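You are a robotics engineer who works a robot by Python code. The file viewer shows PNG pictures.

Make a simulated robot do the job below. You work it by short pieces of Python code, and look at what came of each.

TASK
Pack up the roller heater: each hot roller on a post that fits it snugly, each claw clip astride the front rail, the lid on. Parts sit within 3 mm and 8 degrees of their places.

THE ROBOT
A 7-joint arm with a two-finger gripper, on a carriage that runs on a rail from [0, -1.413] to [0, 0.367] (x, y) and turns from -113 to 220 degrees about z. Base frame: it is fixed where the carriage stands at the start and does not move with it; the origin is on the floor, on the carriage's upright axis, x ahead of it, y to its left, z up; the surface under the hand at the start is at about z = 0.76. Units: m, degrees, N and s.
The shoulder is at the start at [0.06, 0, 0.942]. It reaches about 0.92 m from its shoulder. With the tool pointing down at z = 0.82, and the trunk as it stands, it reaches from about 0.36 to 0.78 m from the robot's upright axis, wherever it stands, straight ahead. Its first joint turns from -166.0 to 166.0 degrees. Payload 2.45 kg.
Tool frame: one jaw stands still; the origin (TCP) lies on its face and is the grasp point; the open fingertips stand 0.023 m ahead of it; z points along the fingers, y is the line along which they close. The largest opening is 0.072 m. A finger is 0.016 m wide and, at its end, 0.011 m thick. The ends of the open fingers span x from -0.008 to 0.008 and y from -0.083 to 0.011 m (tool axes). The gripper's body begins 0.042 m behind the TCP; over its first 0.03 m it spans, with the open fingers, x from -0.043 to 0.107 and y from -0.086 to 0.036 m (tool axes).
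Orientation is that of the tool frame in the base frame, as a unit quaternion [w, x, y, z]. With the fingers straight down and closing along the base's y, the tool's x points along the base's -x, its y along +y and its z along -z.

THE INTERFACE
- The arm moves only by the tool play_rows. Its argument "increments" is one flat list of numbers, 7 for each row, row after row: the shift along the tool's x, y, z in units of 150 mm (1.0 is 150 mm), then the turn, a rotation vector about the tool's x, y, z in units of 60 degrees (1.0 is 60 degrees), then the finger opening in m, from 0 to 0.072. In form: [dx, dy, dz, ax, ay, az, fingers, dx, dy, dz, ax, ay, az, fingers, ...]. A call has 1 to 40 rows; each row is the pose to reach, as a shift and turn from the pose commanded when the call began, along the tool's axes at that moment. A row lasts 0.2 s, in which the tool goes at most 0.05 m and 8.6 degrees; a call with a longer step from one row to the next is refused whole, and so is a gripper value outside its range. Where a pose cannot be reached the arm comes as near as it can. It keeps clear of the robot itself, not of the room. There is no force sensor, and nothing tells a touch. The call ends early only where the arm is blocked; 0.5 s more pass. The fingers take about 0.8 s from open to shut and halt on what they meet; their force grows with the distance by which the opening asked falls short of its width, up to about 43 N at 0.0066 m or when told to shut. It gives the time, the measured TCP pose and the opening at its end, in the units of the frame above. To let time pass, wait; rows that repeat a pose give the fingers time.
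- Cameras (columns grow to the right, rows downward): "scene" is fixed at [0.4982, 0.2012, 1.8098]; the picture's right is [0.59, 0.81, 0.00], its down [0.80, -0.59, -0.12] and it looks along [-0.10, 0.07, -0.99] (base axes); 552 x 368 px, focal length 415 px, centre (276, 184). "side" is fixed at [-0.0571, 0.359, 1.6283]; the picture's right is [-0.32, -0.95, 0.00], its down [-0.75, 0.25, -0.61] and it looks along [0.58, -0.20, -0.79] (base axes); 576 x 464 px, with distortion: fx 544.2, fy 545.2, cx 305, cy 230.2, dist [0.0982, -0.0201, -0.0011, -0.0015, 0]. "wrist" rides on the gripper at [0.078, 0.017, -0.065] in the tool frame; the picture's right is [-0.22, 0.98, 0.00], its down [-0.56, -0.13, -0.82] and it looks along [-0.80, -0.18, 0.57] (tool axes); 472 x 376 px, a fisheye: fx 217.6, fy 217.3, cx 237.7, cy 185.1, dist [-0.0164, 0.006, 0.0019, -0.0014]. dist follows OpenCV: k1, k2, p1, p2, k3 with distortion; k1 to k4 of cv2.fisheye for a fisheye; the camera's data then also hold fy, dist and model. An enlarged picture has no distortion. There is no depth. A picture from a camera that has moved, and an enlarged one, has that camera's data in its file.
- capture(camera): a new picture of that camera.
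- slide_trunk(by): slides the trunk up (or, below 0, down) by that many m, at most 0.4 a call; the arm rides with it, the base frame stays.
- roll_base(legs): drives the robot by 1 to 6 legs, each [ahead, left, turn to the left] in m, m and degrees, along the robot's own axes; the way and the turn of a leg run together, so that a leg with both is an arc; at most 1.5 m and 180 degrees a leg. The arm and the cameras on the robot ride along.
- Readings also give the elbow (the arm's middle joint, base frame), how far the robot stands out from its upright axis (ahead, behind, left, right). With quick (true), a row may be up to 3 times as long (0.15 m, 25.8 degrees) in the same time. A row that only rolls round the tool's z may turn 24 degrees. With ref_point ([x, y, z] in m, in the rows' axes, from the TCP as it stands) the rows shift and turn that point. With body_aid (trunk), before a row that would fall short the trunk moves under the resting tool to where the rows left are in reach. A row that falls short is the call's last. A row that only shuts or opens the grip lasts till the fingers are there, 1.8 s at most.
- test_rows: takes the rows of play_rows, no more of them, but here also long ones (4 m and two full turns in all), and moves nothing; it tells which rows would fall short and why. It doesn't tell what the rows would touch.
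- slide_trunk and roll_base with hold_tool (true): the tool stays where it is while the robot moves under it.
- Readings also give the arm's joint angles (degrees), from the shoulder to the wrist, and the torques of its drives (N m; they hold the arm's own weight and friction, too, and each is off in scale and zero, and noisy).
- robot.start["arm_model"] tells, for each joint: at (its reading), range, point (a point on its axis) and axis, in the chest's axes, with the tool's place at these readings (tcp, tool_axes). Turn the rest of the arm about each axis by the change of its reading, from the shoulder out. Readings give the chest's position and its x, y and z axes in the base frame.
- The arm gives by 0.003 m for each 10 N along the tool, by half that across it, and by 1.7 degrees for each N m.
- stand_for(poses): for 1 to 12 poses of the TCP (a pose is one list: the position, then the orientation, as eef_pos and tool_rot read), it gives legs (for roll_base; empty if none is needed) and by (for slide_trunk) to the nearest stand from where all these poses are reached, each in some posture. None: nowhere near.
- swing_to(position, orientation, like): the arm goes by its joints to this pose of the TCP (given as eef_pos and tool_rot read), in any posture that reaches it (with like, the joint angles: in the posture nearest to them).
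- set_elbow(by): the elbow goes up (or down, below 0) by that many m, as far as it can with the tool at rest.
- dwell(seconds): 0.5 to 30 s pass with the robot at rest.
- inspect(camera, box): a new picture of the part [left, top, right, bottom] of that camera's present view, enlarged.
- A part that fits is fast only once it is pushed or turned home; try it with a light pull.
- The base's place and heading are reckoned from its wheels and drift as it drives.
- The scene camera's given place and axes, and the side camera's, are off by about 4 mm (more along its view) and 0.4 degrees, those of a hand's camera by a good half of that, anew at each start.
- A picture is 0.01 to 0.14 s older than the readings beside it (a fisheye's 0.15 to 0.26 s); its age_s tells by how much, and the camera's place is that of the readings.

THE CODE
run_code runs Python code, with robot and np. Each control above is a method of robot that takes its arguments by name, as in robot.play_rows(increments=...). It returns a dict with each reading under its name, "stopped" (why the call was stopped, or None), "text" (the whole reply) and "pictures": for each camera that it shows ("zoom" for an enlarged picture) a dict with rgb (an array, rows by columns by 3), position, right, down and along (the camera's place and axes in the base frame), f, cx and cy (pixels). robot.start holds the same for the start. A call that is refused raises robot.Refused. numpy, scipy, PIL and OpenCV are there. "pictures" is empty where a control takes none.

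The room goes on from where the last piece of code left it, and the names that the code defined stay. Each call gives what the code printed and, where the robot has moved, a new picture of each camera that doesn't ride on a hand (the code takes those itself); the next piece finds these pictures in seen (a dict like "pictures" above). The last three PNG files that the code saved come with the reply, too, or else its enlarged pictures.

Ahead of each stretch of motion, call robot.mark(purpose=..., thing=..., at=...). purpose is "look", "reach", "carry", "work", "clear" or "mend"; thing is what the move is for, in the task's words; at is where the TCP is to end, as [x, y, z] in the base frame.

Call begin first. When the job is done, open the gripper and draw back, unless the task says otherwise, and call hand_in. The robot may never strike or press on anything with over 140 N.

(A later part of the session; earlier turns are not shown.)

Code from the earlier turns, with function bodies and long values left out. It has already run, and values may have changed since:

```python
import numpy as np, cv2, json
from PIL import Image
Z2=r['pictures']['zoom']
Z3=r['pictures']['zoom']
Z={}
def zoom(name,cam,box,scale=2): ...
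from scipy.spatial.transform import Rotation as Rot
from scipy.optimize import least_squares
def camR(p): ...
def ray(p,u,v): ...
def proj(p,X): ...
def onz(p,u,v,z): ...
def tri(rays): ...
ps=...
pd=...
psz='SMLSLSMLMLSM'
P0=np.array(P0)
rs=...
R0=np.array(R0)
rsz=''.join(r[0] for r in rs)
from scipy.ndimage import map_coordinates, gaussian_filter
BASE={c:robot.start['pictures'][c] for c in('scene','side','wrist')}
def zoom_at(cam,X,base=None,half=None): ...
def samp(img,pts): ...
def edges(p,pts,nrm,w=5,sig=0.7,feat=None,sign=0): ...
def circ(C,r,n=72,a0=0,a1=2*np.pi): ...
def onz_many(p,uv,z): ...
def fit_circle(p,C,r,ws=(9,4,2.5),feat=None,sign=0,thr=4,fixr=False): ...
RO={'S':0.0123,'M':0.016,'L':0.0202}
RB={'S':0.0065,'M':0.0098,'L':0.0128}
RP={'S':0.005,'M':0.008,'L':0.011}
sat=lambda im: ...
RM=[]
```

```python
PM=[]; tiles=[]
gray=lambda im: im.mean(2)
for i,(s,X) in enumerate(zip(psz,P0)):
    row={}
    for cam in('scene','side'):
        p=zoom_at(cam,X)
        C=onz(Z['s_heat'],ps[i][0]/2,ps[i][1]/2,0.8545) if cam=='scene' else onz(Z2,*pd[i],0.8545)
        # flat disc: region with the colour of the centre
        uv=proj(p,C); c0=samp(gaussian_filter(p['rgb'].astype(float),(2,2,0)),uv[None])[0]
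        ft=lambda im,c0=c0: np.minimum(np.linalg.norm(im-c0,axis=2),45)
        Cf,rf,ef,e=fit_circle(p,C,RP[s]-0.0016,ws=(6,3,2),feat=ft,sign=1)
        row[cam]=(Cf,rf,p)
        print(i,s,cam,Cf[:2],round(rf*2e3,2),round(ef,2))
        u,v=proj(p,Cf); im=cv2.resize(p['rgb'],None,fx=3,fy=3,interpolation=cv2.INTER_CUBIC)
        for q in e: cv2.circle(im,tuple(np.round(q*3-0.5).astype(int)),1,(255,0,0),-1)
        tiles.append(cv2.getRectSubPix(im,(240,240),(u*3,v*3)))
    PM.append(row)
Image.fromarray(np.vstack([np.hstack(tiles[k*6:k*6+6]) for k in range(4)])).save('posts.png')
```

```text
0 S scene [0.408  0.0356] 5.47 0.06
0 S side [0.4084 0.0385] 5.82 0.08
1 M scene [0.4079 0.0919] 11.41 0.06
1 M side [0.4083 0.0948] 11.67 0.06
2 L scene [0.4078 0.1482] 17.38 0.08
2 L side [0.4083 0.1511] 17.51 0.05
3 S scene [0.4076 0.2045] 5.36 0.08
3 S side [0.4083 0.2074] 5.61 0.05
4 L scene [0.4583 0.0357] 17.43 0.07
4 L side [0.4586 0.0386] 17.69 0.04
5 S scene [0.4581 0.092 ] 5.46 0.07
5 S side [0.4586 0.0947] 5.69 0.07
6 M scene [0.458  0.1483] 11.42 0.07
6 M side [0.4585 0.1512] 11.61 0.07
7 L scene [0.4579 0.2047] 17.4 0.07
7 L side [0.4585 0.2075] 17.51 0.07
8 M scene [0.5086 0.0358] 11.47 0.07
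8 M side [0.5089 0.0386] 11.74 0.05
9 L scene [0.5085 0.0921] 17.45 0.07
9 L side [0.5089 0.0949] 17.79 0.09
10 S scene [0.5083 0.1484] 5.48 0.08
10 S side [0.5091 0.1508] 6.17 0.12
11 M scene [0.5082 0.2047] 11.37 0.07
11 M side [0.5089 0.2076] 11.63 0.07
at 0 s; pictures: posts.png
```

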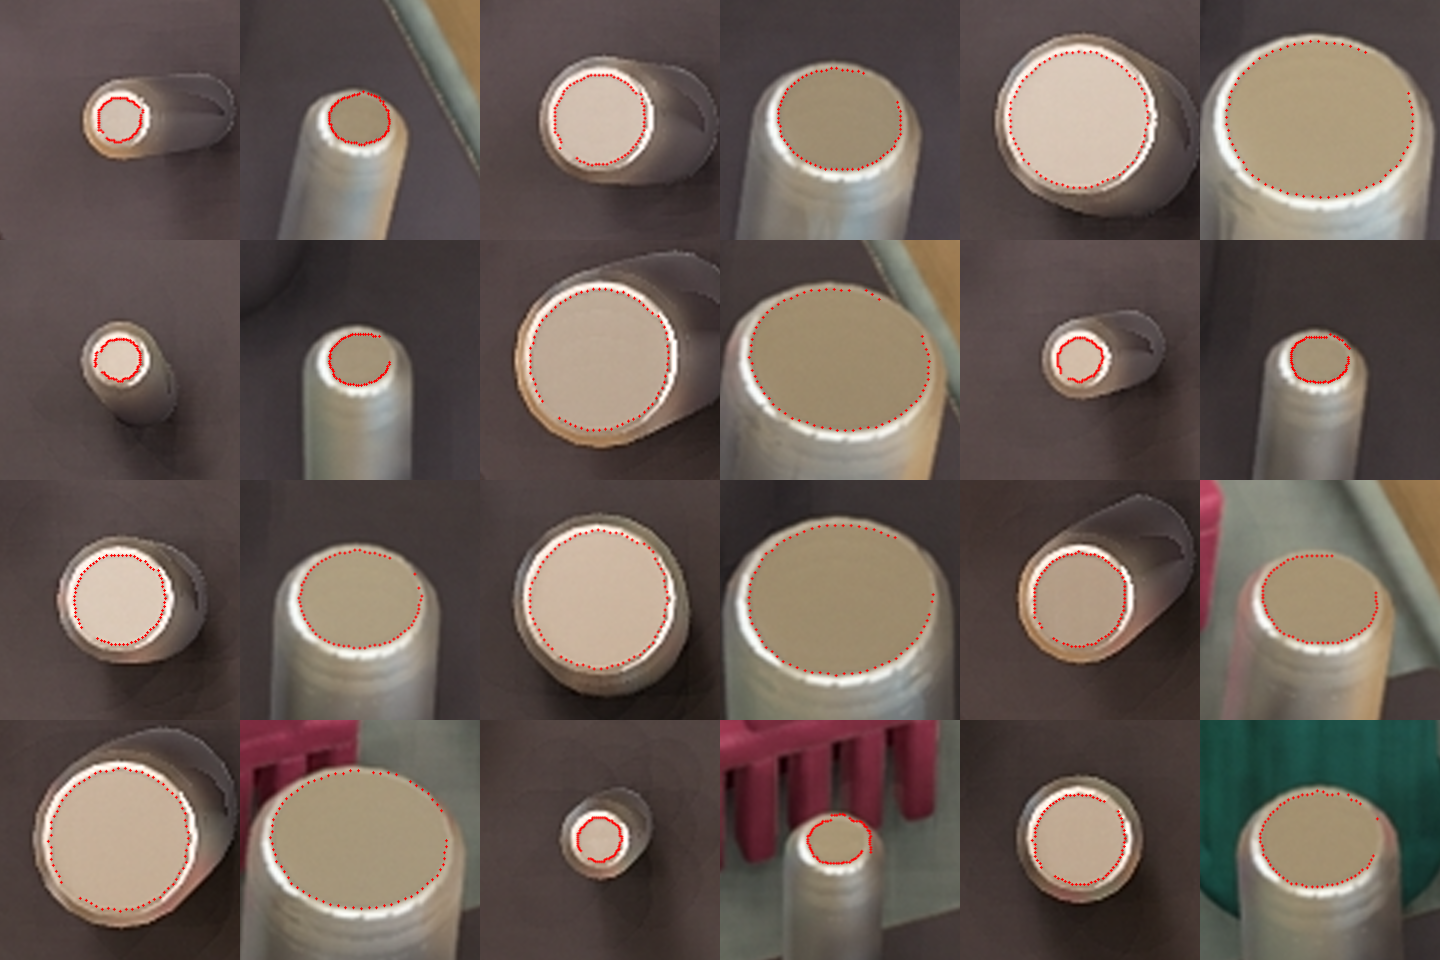

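```python
zoom('w_heat','wrist',[335,0,455,100])
print({k:v for k,v in Z['w_heat'].items() if k!='rgb'})
zoom('w_fix','wrist',[205,115,305,195])
print({k:v for k,v in Z['w_fix'].items() if k!='rgb'})
zoom('w_mov','wrist',[60,145,160,225])
qd=[0,0,1,0]
def quat(R): q=Rot.from_matrix(R).as_quat(); return [q[3],q[0],q[1],q[2]]
def Rq(q): return Rot.from_quat([q[1],q[2],q[3],q[0]]).as_matrix()
RD=np.array([[-1,0,0],[0,1,0],[0,0,-1.]])
def Ryaw(a): return Rot.from_euler('z',a,degrees=True).as_matrix()@RD
poses=[[0.641,0.498,0.83]+qd,[0.641,0.498,0.93]+qd,[0.408,0.04,0.87]+qd,[0.408,0.21,0.87]+qd,[0.372,0.04,0.84]+quat(Ryaw(-90)),[0.372,0.2,0.84]+quat(Ryaw(-90)),[0.357,0.04,0.84]+quat(Ryaw(90)),[0.357,0.2,0.84]+quat(Ryaw(90)),[0.44,0.37,0.97]+quat(Ryaw(90))]
print(robot.stand_for(poses=[[float(x) for x in p] for p in poses])['text'])
```

```text
w_heat (472, 472, 3) 278.2 -124.9 596.5
{'position': array([ 0.3394, -0.1454,  1.1371]), 'right': array([0.2192, 0.9756, 0.0004]), 'down': array([ 0.558 , -0.1258,  0.8203]), 'along': array([ 0.8004, -0.1795, -0.572 ]), 'f': 278.2, 'cx': -124.9, 'cy': 596.5, 'age_s': 0.185}
w_fix (472, 472, 3) 963.8 151.4 380.4
{'position': array([ 0.3394, -0.1454,  1.1371]), 'right': array([0.2192, 0.9756, 0.0004]), 'down': array([ 0.558 , -0.1258,  0.8203]), 'along': array([ 0.8004, -0.1795, -0.572 ]), 'f': 963.8, 'cx': 151.4, 'cy': 380.4, 'age_s': 0.185}
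w_mov (472, 472, 3) 652.4 715.9 236.2
legs: [[-0.0001, 0.3648, 0.0]]
by: 0.1
at 0 s; pictures: scene, side, w_heat.png, w_fix.png, w_mov.png
```

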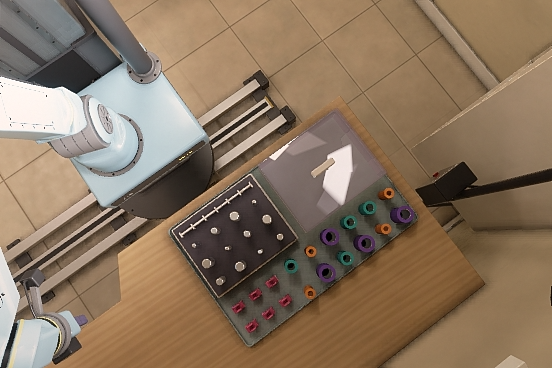

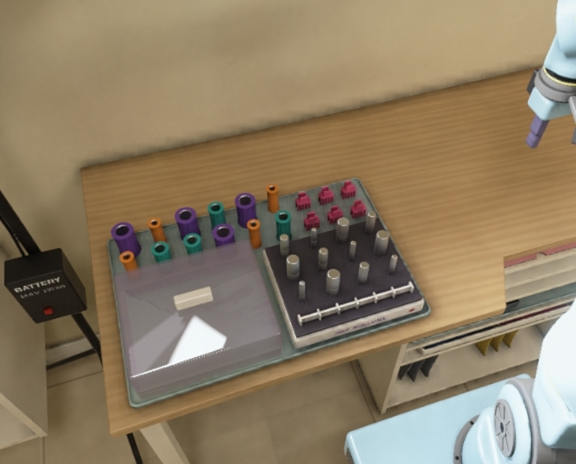

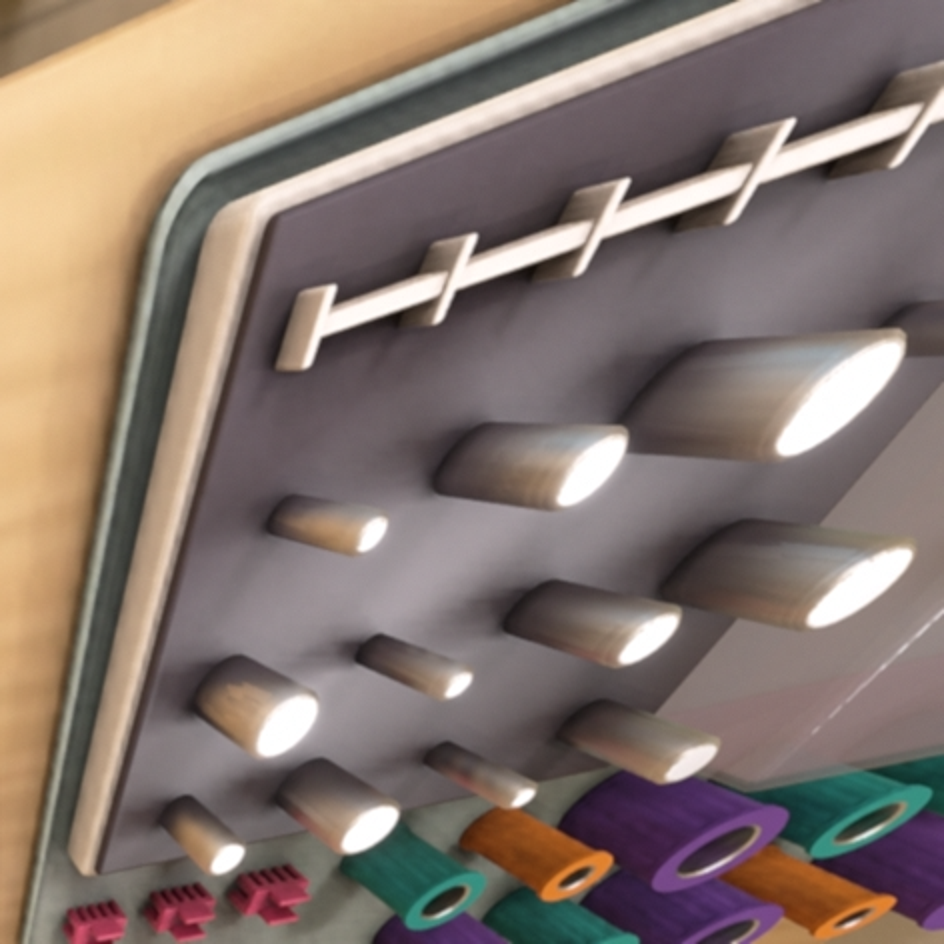

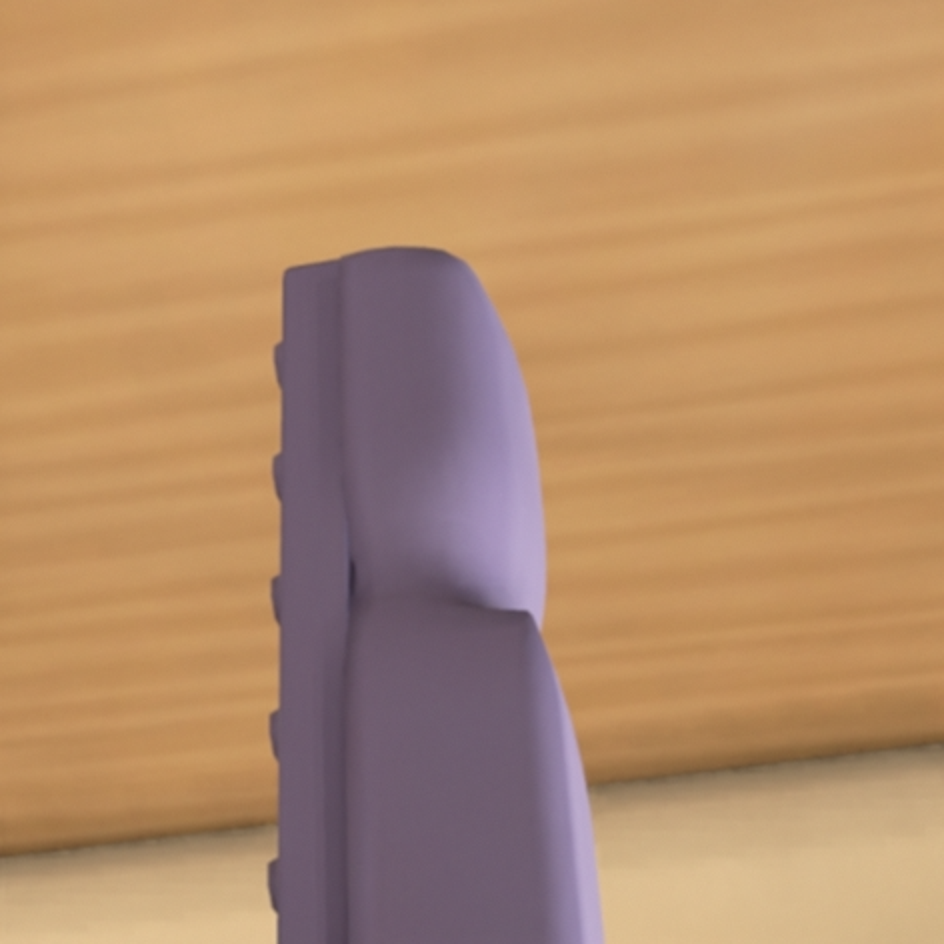

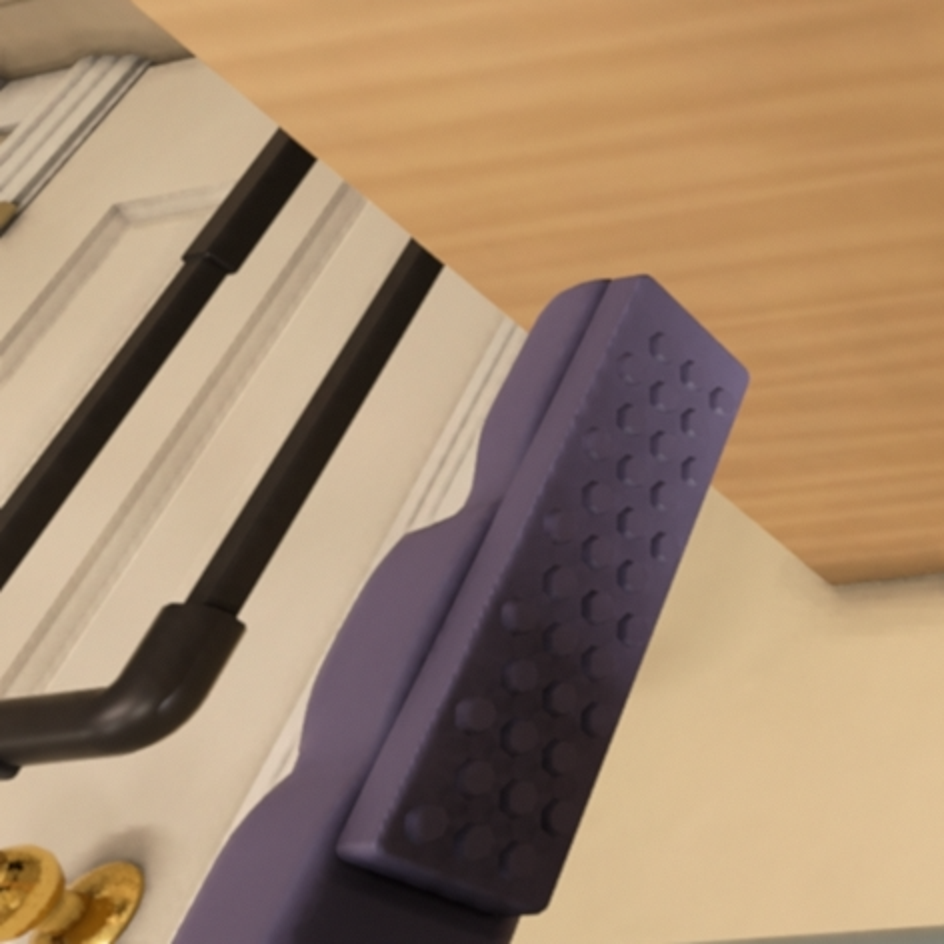

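```python
S0=robot.start
def pose_of(r): return np.array(r['eef_pos'],float),Rq(r['tool_rot'])
p0,Rt0=pose_of(S0); W=S0['pictures']['wrist']
tc=Rt0.T@(W['position']-p0); Rc=camR(W)@Rt0
print(tc,'\n',Rc)
def in_tool(p,t=None,R=None):
    t=tc if t is None else t; R=Rc if R is None else R
    q=dict(p); q.update(position=t,right=R[0],down=R[1],along=R[2]); return q
for n,X in[('w_fix',[0.008,0,0.023]),('w_fix',[0.008,0,0.0]),('w_fix',[0.008,0.011,0.023]),('w_mov',[0.008,-0.072,0.023]),('w_mov',[-0.008,-0.072,0.023]),('w_mov',[0.008,-0.072,-0.023]),('w_mov',[-0.008,-0.072,-0.023])]:
    print(n,X,proj(in_tool(Z[n]),X)*2)
PP=np.array([[*(PM[i]['scene'][0][:2]+PM[i]['side'][0][:2])/2,0.8545] for i in range(12)])
print(proj(Z['w_heat'],PP)*2)
zoom('w_fix2','wrist',[205,180,305,260])
zoom('w_mov2','wrist',[95,150,145,190])
zoom('w_mov3','wrist',[70,215,130,263])
```

```text
[ 0.0772  0.0186 -0.0658] 
 [[-0.2192  0.9757  0.0019]
 [-0.5596 -0.1241 -0.8194]
 [-0.7992 -0.1807  0.5732]]
w_fix [0.008, 0, 0.023] [252.7348 202.094 ]
w_fix [0.008, 0, 0.0] [245.0004 502.6017]
w_fix [0.008, 0.011, 0.023] [444.1254 167.3072]
w_mov [0.008, -0.072, 0.023] [653.6837 229.4792]
w_mov [-0.008, -0.072, 0.023] [761.0032 338.743 ]
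w_mov [0.008, -0.072, -0.023] [439.2053 674.1234]
w_mov [-0.008, -0.072, -0.023] [597.6538 757.6519]
[[ 333.8286  538.5298]
 [ 543.9283  477.3568]
 [ 779.8778  408.7712]
 [1047.3047  330.8635]
 [ 256.7604  725.4717]
 [ 423.2719  684.9098]
 [ 607.1549  639.9417]
 [ 810.1314  590.4439]
 [ 202.8834  855.7368]
 [ 341.2857  826.6949]
 [ 490.3303  795.4729]
 [ 654.0268  760.8777]]
w_fix2 (472, 472, 3) 956.7 151.4 69.0
w_mov2 (472, 472, 3) 1435.1 1125.3 355.6
w_mov3 (472, 472, 3) 941.7 986.4 -65.1
at 0 s; pictures: w_fix2.png, w_mov2.png, w_mov3.png
```

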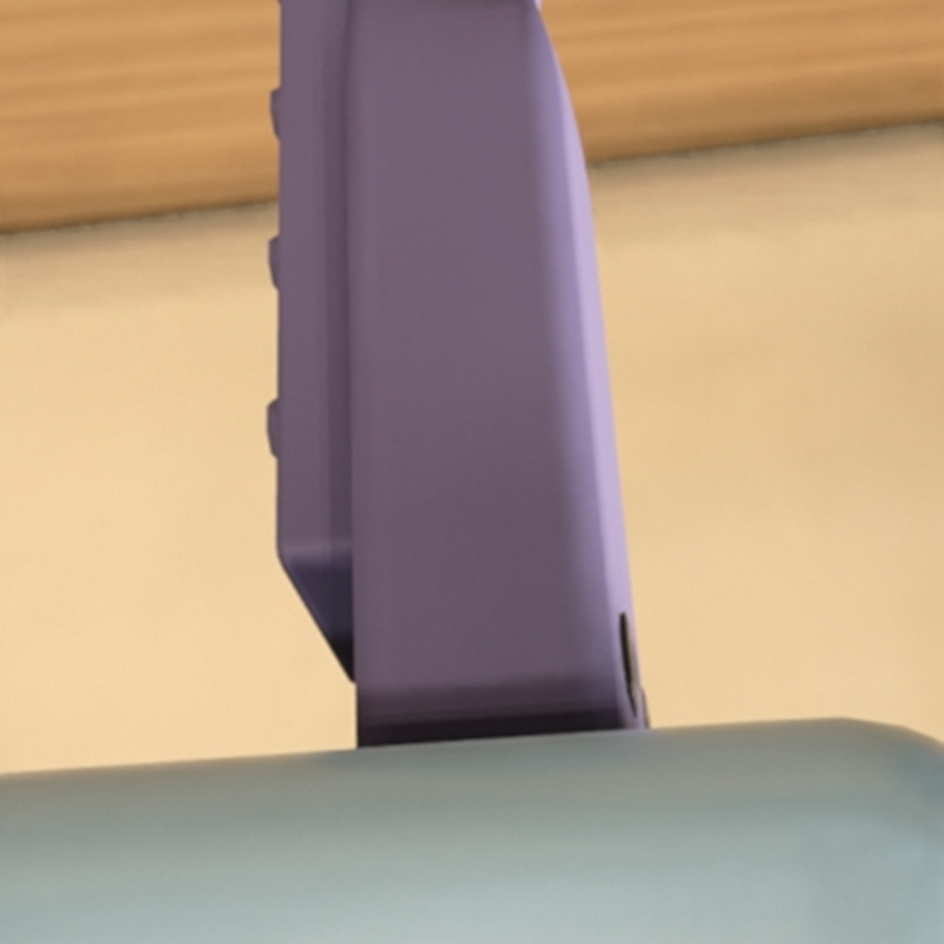

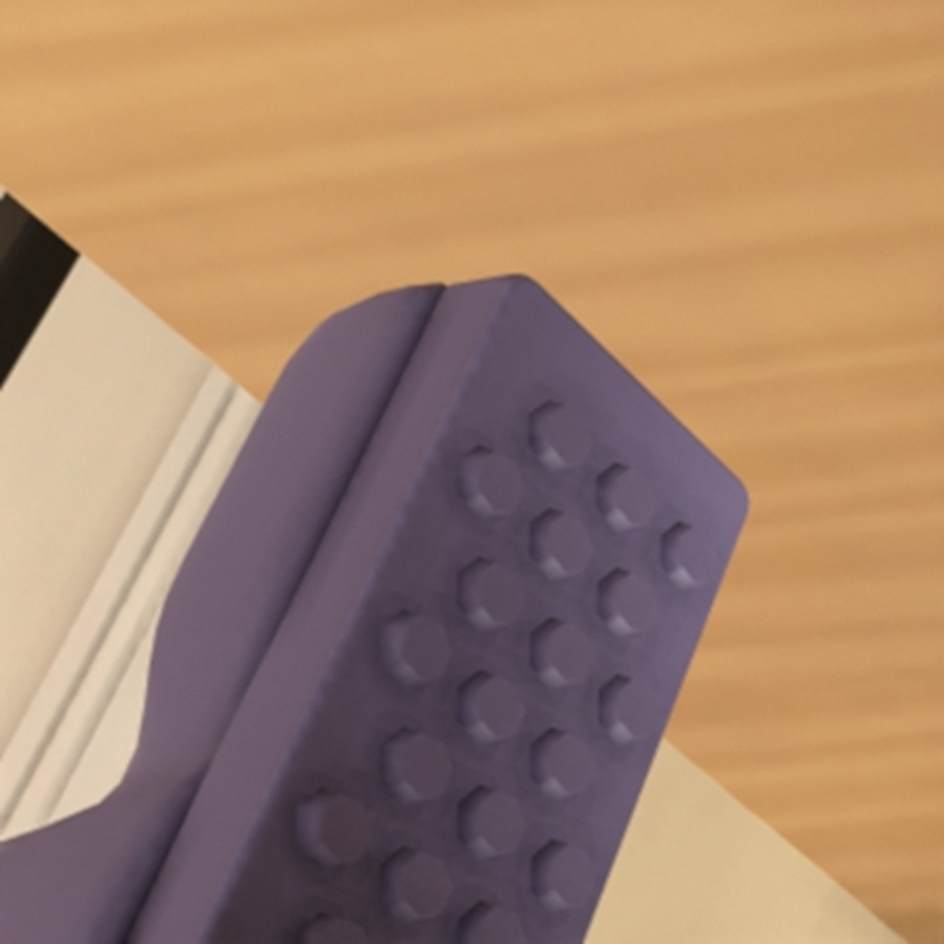

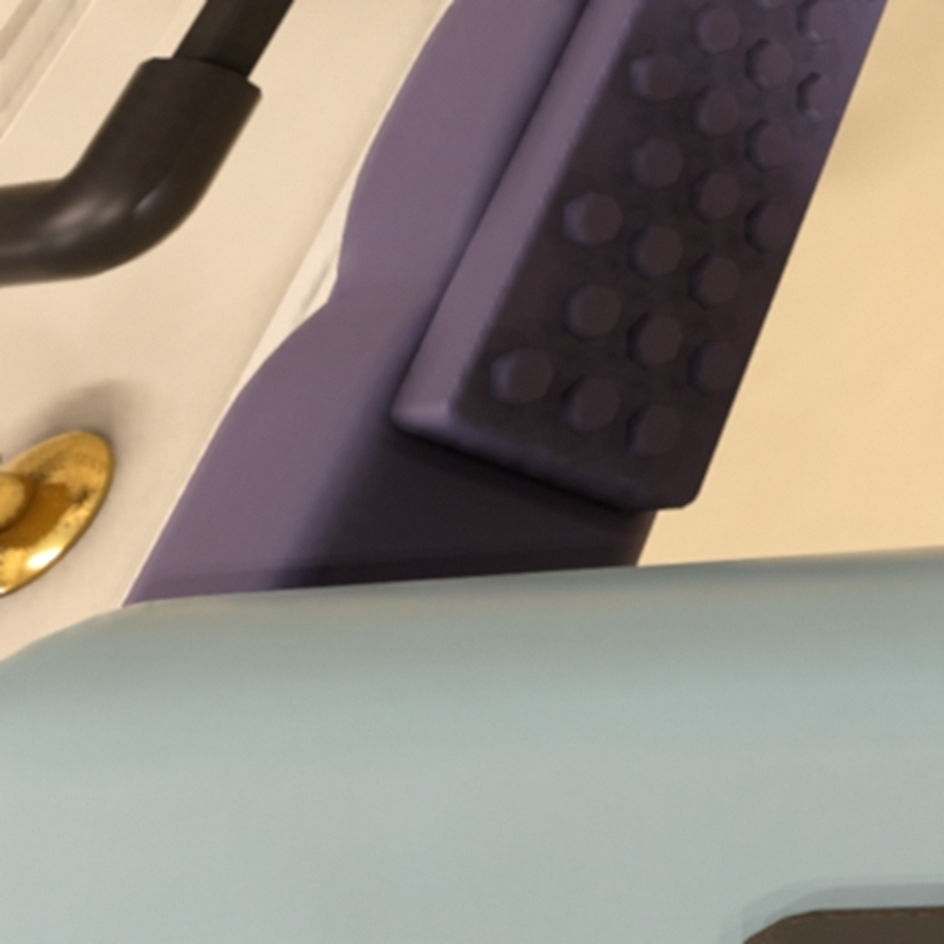

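```python
def adj(p,d):
    """camera with position shifted by d[:3] (base axes) and turned by d[3:] (rad, base axes)"""
    R=camR(p)@Rot.from_rotvec(d[3:6]).as_matrix().T
    q=dict(p); q.update(position=np.array(p['position'])+d[:3],right=R[0],down=R[1],along=R[2]); return q
TC0=np.array([0.078,0.017,-0.065]); RC0=camR(W)@Rq([0.0001,0,1,0.00015]) # approx nominal
RC0=camR(W)@np.array(S0['arm_model']['tool_axes']).T
U,_,Vt=np.linalg.svd(RC0); RC0=U@Vt; print(RC0)
fobs=[('w_fix',(283,267),lambda L,w:[w,0,0.023]),('w_fix2',(277,553),lambda L,w:[w,0,L]),
      ('w_mov2',(524,271),lambda L,w:[w,-0.072,0.023]),('w_mov2',(753,494),lambda L,w:[-w,-0.072,0.023]),
      ('w_mov3',(449,416),lambda L,w:[w,-0.072,L]),('w_mov3',(692,507),lambda L,w:[-w,-0.072,L])]
def fres(q):
    out=[]
    for n,uv,f in fobs:
        c=adj(in_tool(Z[n],TC0,RC0),q[:6]); X=np.array(f(q[6],q[7])); 
        if X[1]==0: X[1]+=q[8]
        else: X[1]-=q[8]
        dist=(X-c['position'])@c['along']
        out+=list((proj(c,X)-np.array(uv)/2)/c['f']*dist/0.0002)
    return np.r_[out,q[:3]/0.0025,q[3:6]/np.radians(0.2),(q[7]-0.008)/0.0005,q[8]/0.0004]
s=least_squares(fres,np.r_[np.zeros(6),-0.03,0.008,0],x_scale=1e-3)
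print(s.x[:3]*1e3,np.degrees(s.x[3:6]),s.x[6:]*1e3,'\n',s.fun); print(np.sqrt(np.diag(np.linalg.inv(s.jac.T@s.jac)))*1e3)
WF=s.x.copy()
```

```text
[[-0.2192  0.9757 -0.0001]
 [-0.5582 -0.1255 -0.8202]
 [-0.8003 -0.1797  0.5721]]
[-0.5579 -0.0226  4.2197] [-0.0809  0.0432 -0.0833] [-30.7967   7.5285   0.3393] 
 [-0.1348 -0.5471 -0.1355  0.4921  0.0818  0.1457  0.1098  0.2403  0.0663 -0.3174  0.0155 -0.1142 -0.2232 -0.009   1.6879 -0.4043  0.2158 -0.4166 -0.9429
  0.8484]
[0.8095 0.5812 0.8999 2.15   2.6287 2.8492 0.5615 0.1289 0.3478]
at 0 s; pictures: none, as the robot has not moved
```

```python
pw=Z['w_heat']
wobs={0:(372,533),1:(593,467),2:(842,393),4:(287,723),5:(457,684),6:(649,639),7:(861,585),8:(227,857),9:(371,829),10:(520,796),11:(692,762)}
wro={0:(445,902),1:(576,879),2:(717,852),3:(869,824)}
def wrist_cam(p,dt):
    """correct a wrist picture's camera by the mount error dt (tool axes)"""
    Rtool=camR(p).T@RC0   # base<-tool
    return adj(p,np.r_[Rtool@dt[:3],Rtool@dt[3:6]])
def grid(h):
    x0,y0,yaw,px,py,z=h; c,s_=np.cos(yaw),np.sin(yaw)
    L=np.array([[(i//4-1)*px,(i%4-1.5)*py] for i in range(12)])
    return np.c_[x0+c*L[:,0]-s_*L[:,1],y0+s_*L[:,0]+c*L[:,1],np.full(12,z)]
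def mmres(c,X,uv,sig):
    return (proj(c,X)-uv)/c['f']*((X-c['position'])@c['along'])/sig
def bres(q):
    ds,dd,wf,h,zr,rxy,dp=q[:6],q[6:12],q[12:21],q[21:27],q[27],q[28:52].reshape(12,2),q[52:58]
    G=grid(h); out=[fres(wf)]
    for cam,d in(('scene',ds),('side',dd)):
        for i in range(12):
            C,_,p=PM[i][cam]; out.append(mmres(adj(p,d),G[i],proj(p,C),0.00012))
            C,_,_,_,p=RM[i][cam]; out.append(mmres(adj(p,d),np.r_[rxy[i],zr],proj(p,C),0.00012))
        out+= [camR(BASE[cam])@d[:3]/np.array([.003,.003,.005]),d[3:]/np.radians(0.3)]
    c=adj(wrist_cam(pw,wf),dp)
    for i,uv in wobs.items(): out.append(mmres(c,G[i],np.array(uv)/2,0.0006))
    for i,uv in wro.items(): out.append(mmres(c,np.r_[rxy[i],zr],np.array(uv)/2,0.0008))
    out+=[dp[:3]/0.0007,dp[3:]/np.radians(0.15)]
    return np.concatenate(out)
q0=np.r_[np.zeros(12),WF,0.458,0.1215,0,0.05,0.056,0.857,0.826,R0[:,:2].ravel(),np.zeros(6)]
s=least_squares(bres,q0,x_scale=1e-3); q=s.x; sd=np.sqrt(np.diag(np.linalg.inv(s.jac.T@s.jac)))
print('rms',np.sqrt(np.mean(s.fun**2)))
for n,a in(('scene',0),('side',6),('wrist',12),('dp',52)): print(n,q[a:a+3]*1e3,np.degrees(q[a+3:a+6]))
print('heater',q[21:27],sd[21:27]*1e3,'zr',q[27]); print(q[28:52].reshape(12,2))
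print(s.fun[-36:])
Q0=q.copy()
```

```text
rms 0.5437606054113662
scene [ 0.167   1.6305 -2.8441] [0.1567 0.1766 0.0027]
side [ 1.7936  0.6454 -2.432 ] [-0.0975 -0.0344  0.0456]
wrist [-0.4444  0.0248  4.107 ] [-0.0671  0.0575 -0.1072]
dp [-0.0592 -0.136   0.108 ] [-0.0541  0.0144  0.0164]
heater [0.4557 0.1252 0.0021 0.0498 0.0558 0.8608] [1.5399 1.3094 2.3819 0.2172 0.239  2.1442] zr 0.8289227375783492
[[0.5762 0.1903]
 [0.576  0.248 ]
 [0.5759 0.3058]
 [0.5758 0.3636]
 [0.5756 0.4214]
 [0.5755 0.4792]
 [0.6515 0.1897]
 [0.6378 0.2482]
 [0.6377 0.3059]
 [0.6376 0.3637]
 [0.6374 0.4215]
 [0.6373 0.4793]]
[ 0.2796 -1.2596 -0.2635  0.0693 -0.6423  1.18   -0.7752  1.0884  1.202  -0.657   0.4657 -1.2213  0.1057  0.5256 -0.6885  0.9751 -1.6635 -0.195   2.4611
  0.4854 -0.027  -0.1357 -0.3725 -0.1488 -0.2093 -0.8139 -0.0675 -0.0677 -0.1938  0.0083 -0.0846 -0.1943  0.1544 -0.3604  0.0957  0.1093]
at 0 s; pictures: none, as the robot has not moved
```

```python
CAL={'scene':Q0[:6].copy(),'side':Q0[6:12].copy(),'wrist':Q0[12:18].copy()}
def cs(p): return adj(p,CAL['scene'])
def cd(p): return adj(p,CAL['side'])
def cw(p): return wrist_cam(p,CAL['wrist'])
G=grid(Q0[21:27]); RXY=Q0[28:52].reshape(12,2).copy(); ZR=Q0[27]
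def save(name,p,scale=2,pts=None,lines=None,crop=None):
    im=cv2.resize(p['rgb'],None,fx=scale,fy=scale,interpolation=cv2.INTER_CUBIC)
    for L in (lines or []):
        uv=proj(p,L)*scale-0.5
        cv2.polylines(im,[np.round(uv*16).astype(np.int32)],False,(0,255,0),1,cv2.LINE_AA,4)
    if pts is not None:
        for u in proj(p,np.atleast_2d(pts))*scale-0.5: cv2.circle(im,tuple(np.round(u*16).astype(int)),32,(255,255,0),-1,cv2.LINE_AA,4)
    if crop: im=im[crop[1]:crop[3],crop[0]:crop[2]]
    Image.fromarray(im).save(name+'.png'); return im
Z['s_railA']=zoom_at('scene',[0.37,0.06,0.81]); Z['s_railB']=zoom_at('scene',[0.37,0.19,0.81]); Z['d_railA']=zoom_at('side',[0.37,0.05,0.80])
for n in('s_railA','s_railB','d_railA'): save(n,Z[n])
```

```text
at 0 s; pictures: s_railA.png, s_railB.png, d_railA.png
```

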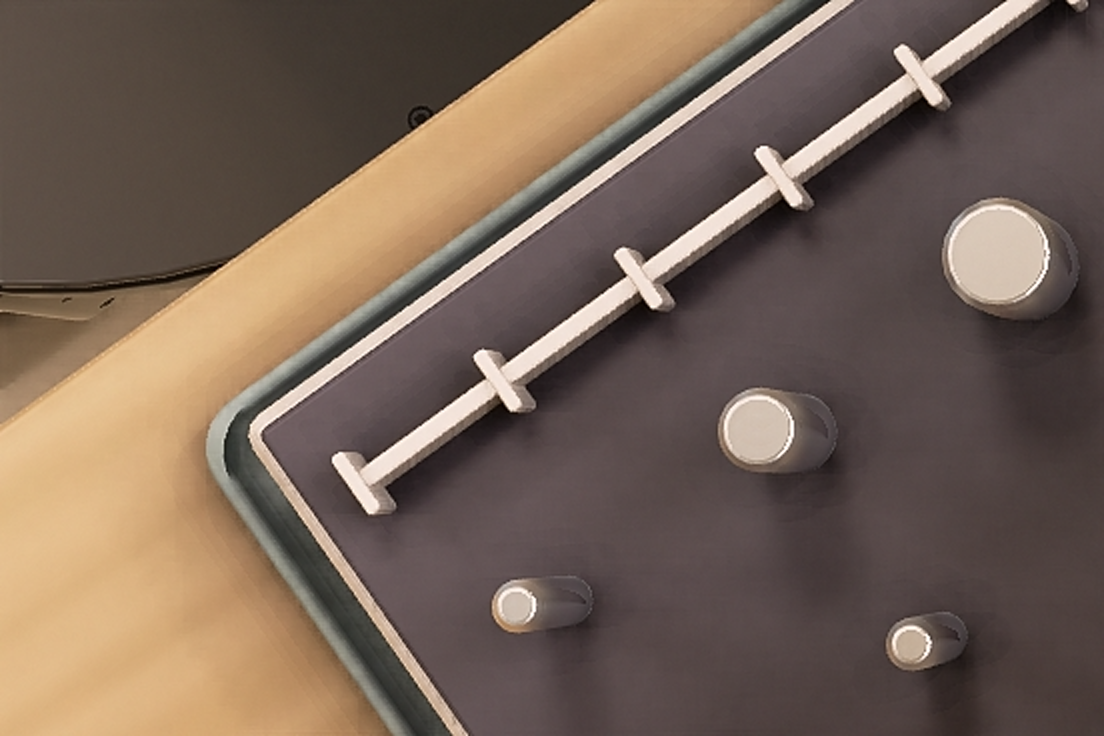

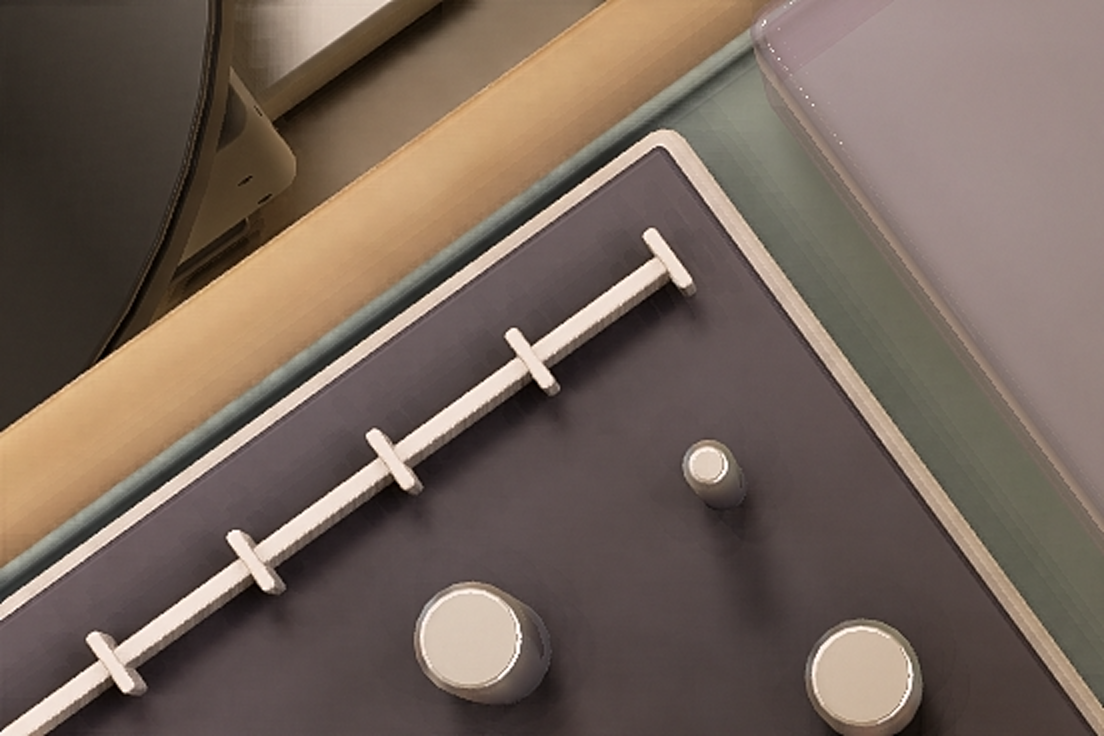

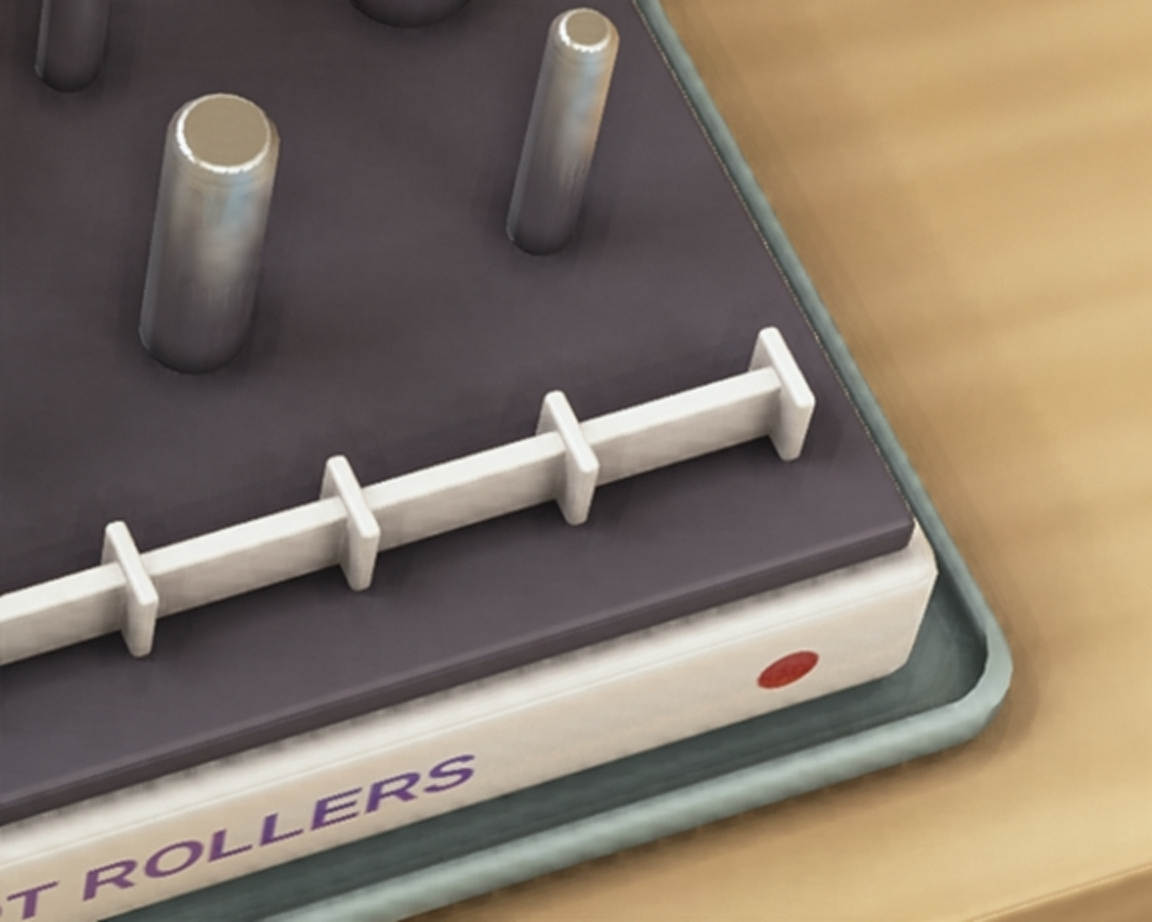

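```python
def T(a,ua,b,ub):
    X,res=tri([ray(cs(Z[a]),ua[0]/2,ua[1]/2),ray(cd(Z[b]),ub[0]/2,ub[1]/2)]); return X,np.round(res[0]*1e3,2)
def zat(n,uv,x=None,y=None):
    c=cd(Z[n]) if n[0]=='d' else cs(Z[n]); o,d=ray(c,uv[0]/2,uv[1]/2)
    t=(x-o[0])/d[0] if x is not None else (y-o[1])/d[1]; return o+t*d
print('div0 front top',T('s_railA',(339,456),'d_railA',(804,399)),'back',T('s_railA',(375,509),'d_railA',(768,331)))
print('div1 front top',T('s_railA',(481,353),'d_railA',(589,463)),'back',T('s_railA',(517,405),'d_railA',(555,395)))
print('div6 front top',T('s_railB',(650,231),'d_lidc',(910,372)),'back',T('s_railB',(686,284),'d_lidc',(883,299)))
print('deck corner -y',T('s_railA',(261,431),'d_railA',(914,519)),'+y',T('s_railB',(659,146),'d_lidc',(861,549)))
print('deck back +y',T('s_rolA',(307,117),'d_rolA',(778,877)))
print('post0 foot',zat('d_railA',(540,252),x=G[0,0]-0.005),'post1 foot',zat('d_railA',(192,372),x=G[1,0]-0.008))
print('roller6 foot',zat('d_rolA',(878,451),x=RXY[6,0]-0.012),'roller7',zat('d_rolA',(556,633),x=RXY[7,0]-0.02),'r1',zat('d_rolA',(668,880),x=RXY[1,0]-0.012))
print(G)
Z['d_handle']=zoom_at('side',[0.44,0.37,0.85]); Z['s_handle']=zoom_at('scene',[0.44,0.37,0.85]); Z['s_clip6']=zoom_at('scene',[0.595,0.08,0.79])
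for n in('d_handle','s_handle','s_clip6'): save(n,Z[n])
```

```text
div0 front top (array([0.3582, 0.024 , 0.8252]), np.float64(0.03)) back (array([0.3708, 0.0237, 0.8244]), np.float64(0.07))
div1 front top (array([0.3581, 0.0578, 0.8254]), np.float64(0.12)) back (array([0.3705, 0.0575, 0.8246]), np.float64(0.21))
div6 front top (array([0.3577, 0.2269, 0.8257]), np.float64(0.0)) back (array([0.3703, 0.2266, 0.8243]), np.float64(0.07))
deck corner -y (array([0.3428, 0.0114, 0.8097]), np.float64(0.13)) +y (array([0.3423, 0.239 , 0.8093]), np.float64(0.11))
deck back +y (array([0.5304, 0.24  , 0.8084]), np.float64(0.11))
post0 foot [0.4011 0.0442 0.8112] post1 foot [0.398  0.1011 0.8114]
roller6 foot [0.6395 0.1932 0.769 ] roller7 [0.6178 0.2555 0.7702] r1 [0.564  0.2511 0.7685]
[[0.4061 0.0414 0.8608]
 [0.406  0.0972 0.8608]
 [0.4059 0.1529 0.8608]
 [0.4058 0.2087 0.8608]
 [0.4559 0.0415 0.8608]
 [0.4558 0.0973 0.8608]
 [0.4557 0.153  0.8608]
 [0.4556 0.2088 0.8608]
 [0.5057 0.0416 0.8608]
 [0.5056 0.0974 0.8608]
 [0.5055 0.1531 0.8608]
 [0.5054 0.2089 0.8608]]
at 0 s; pictures: d_handle.png, s_handle.png, s_clip6.png
```

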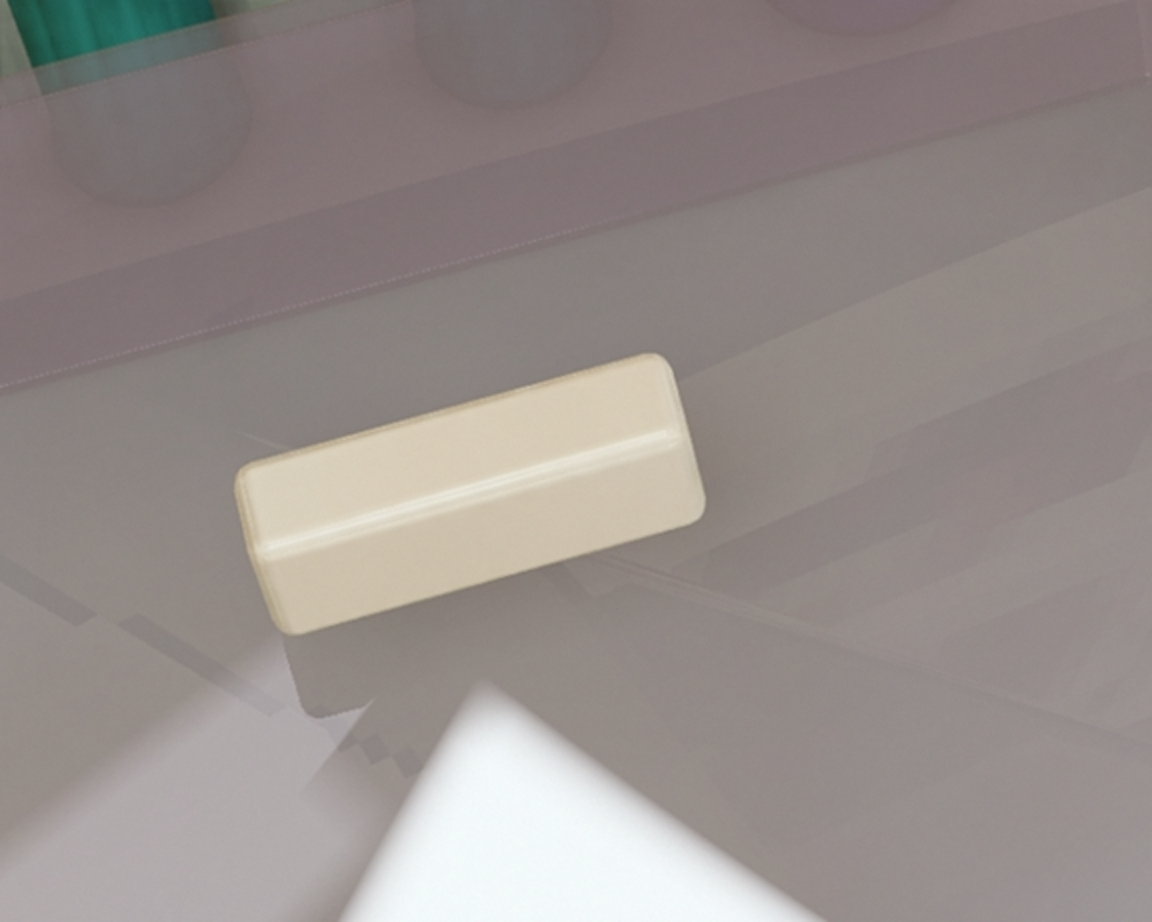

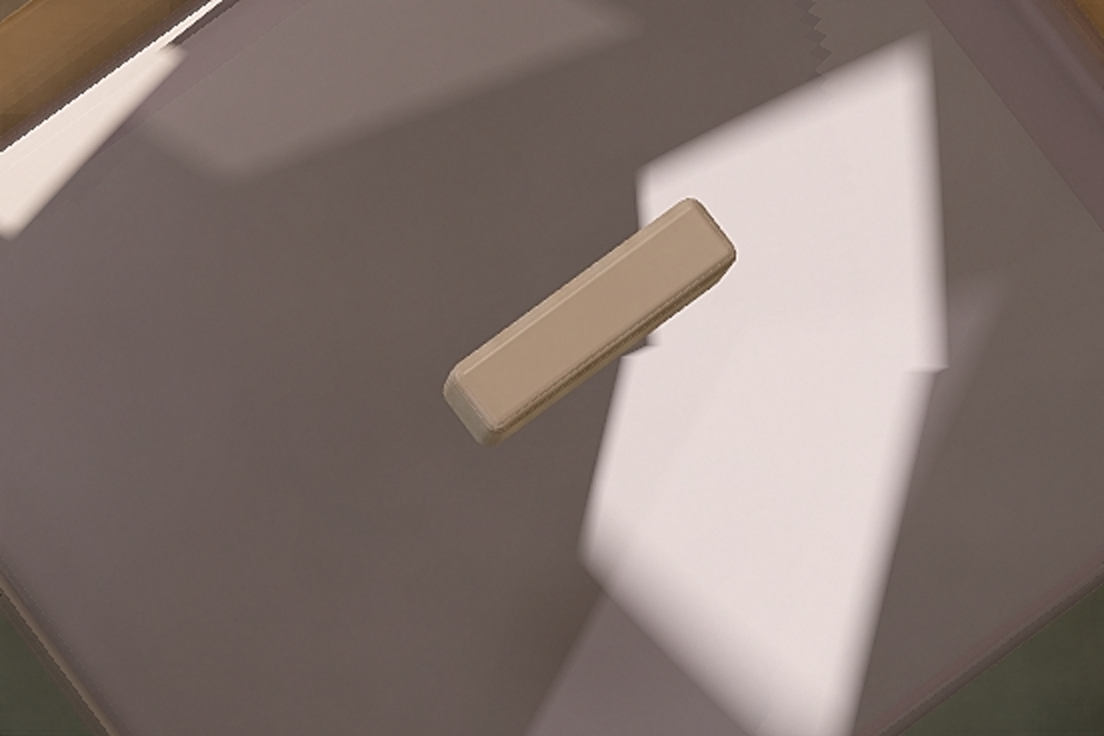

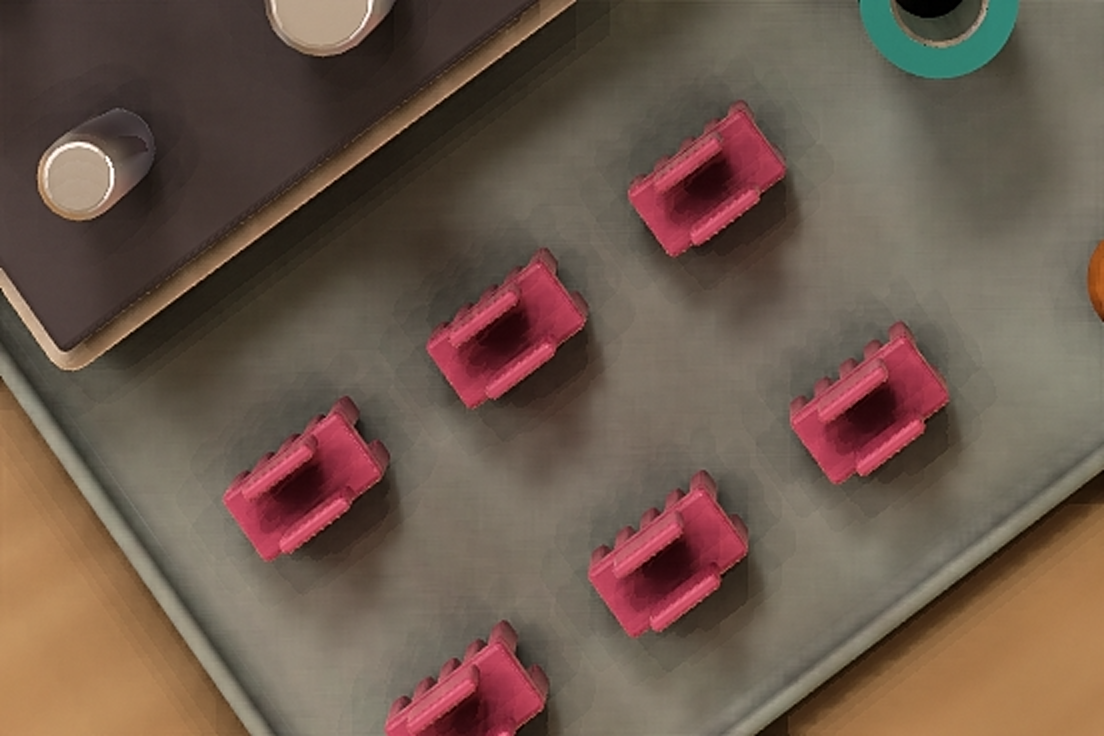

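```python
print('handle top: front -y',T('s_handle',(454,373),'d_handle',(681,436)),'front +y',T('s_handle',(691,198),'d_handle',(256,552)))
print('handle top: back -y',T('s_handle',(496,433),'d_handle',(661,349)),'back +y',T('s_handle',(737,256),'d_handle',(235,468)))
print('handle foot', zat('d_handle',(500,578),x=0.430))
# clip at front row, +y end (d_clip 260,640)
print('clip plate corners',T('s_clip6',(738,104),'d_clip',(194,655)),T('s_clip6',(627,189),'d_clip',(357,609)),T('s_clip6',(787,171),'d_clip',(166,590)),T('s_clip6',(675,256),'d_clip',(330,546)))
print('ear tops front',T('s_clip6',(718,137),'d_clip',(229,582)),T('s_clip6',(657,188),'d_clip',(322,558)))
print('ear tops back',T('s_clip6',(758,193),'d_clip',(204,525)),T('s_clip6',(693,243),'d_clip',(296,502)))
print('tooth foot',zat('d_clip',(200,738),x=0.5665))
print('lid front -y top',T('s_railB',(756,30),'d_lidc',(668,510)))
```

```text
handle top: front -y (array([0.4294, 0.3555, 0.8676]), np.float64(0.01)) front +y (array([0.4291, 0.4126, 0.8684]), np.float64(0.28))
handle top: back -y (array([0.4434, 0.355 , 0.8681]), np.float64(0.05)) back +y (array([0.4433, 0.413 , 0.8678]), np.float64(0.25))
handle foot [0.43   0.3837 0.8443]
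clip plate corners (array([0.5723, 0.1451, 0.7923]), np.float64(0.25)) (array([0.5725, 0.1171, 0.793 ]), np.float64(0.05)) (array([0.5888, 0.1447, 0.7897]), np.float64(0.1)) (array([0.5889, 0.1165, 0.7901]), np.float64(0.5))
ear tops front (array([0.574 , 0.1388, 0.8067]), np.float64(0.06)) (array([0.5749, 0.1229, 0.8056]), np.float64(0.27))
ear tops back (array([0.5875, 0.1386, 0.8057]), np.float64(0.04)) (array([0.5877, 0.1226, 0.8051]), np.float64(0.0))
tooth foot [0.5665 0.1462 0.7778]
lid front -y top (array([0.34  , 0.2665, 0.8421]), np.float64(0.08))
at 0 s; pictures: none, as the robot has not moved
```

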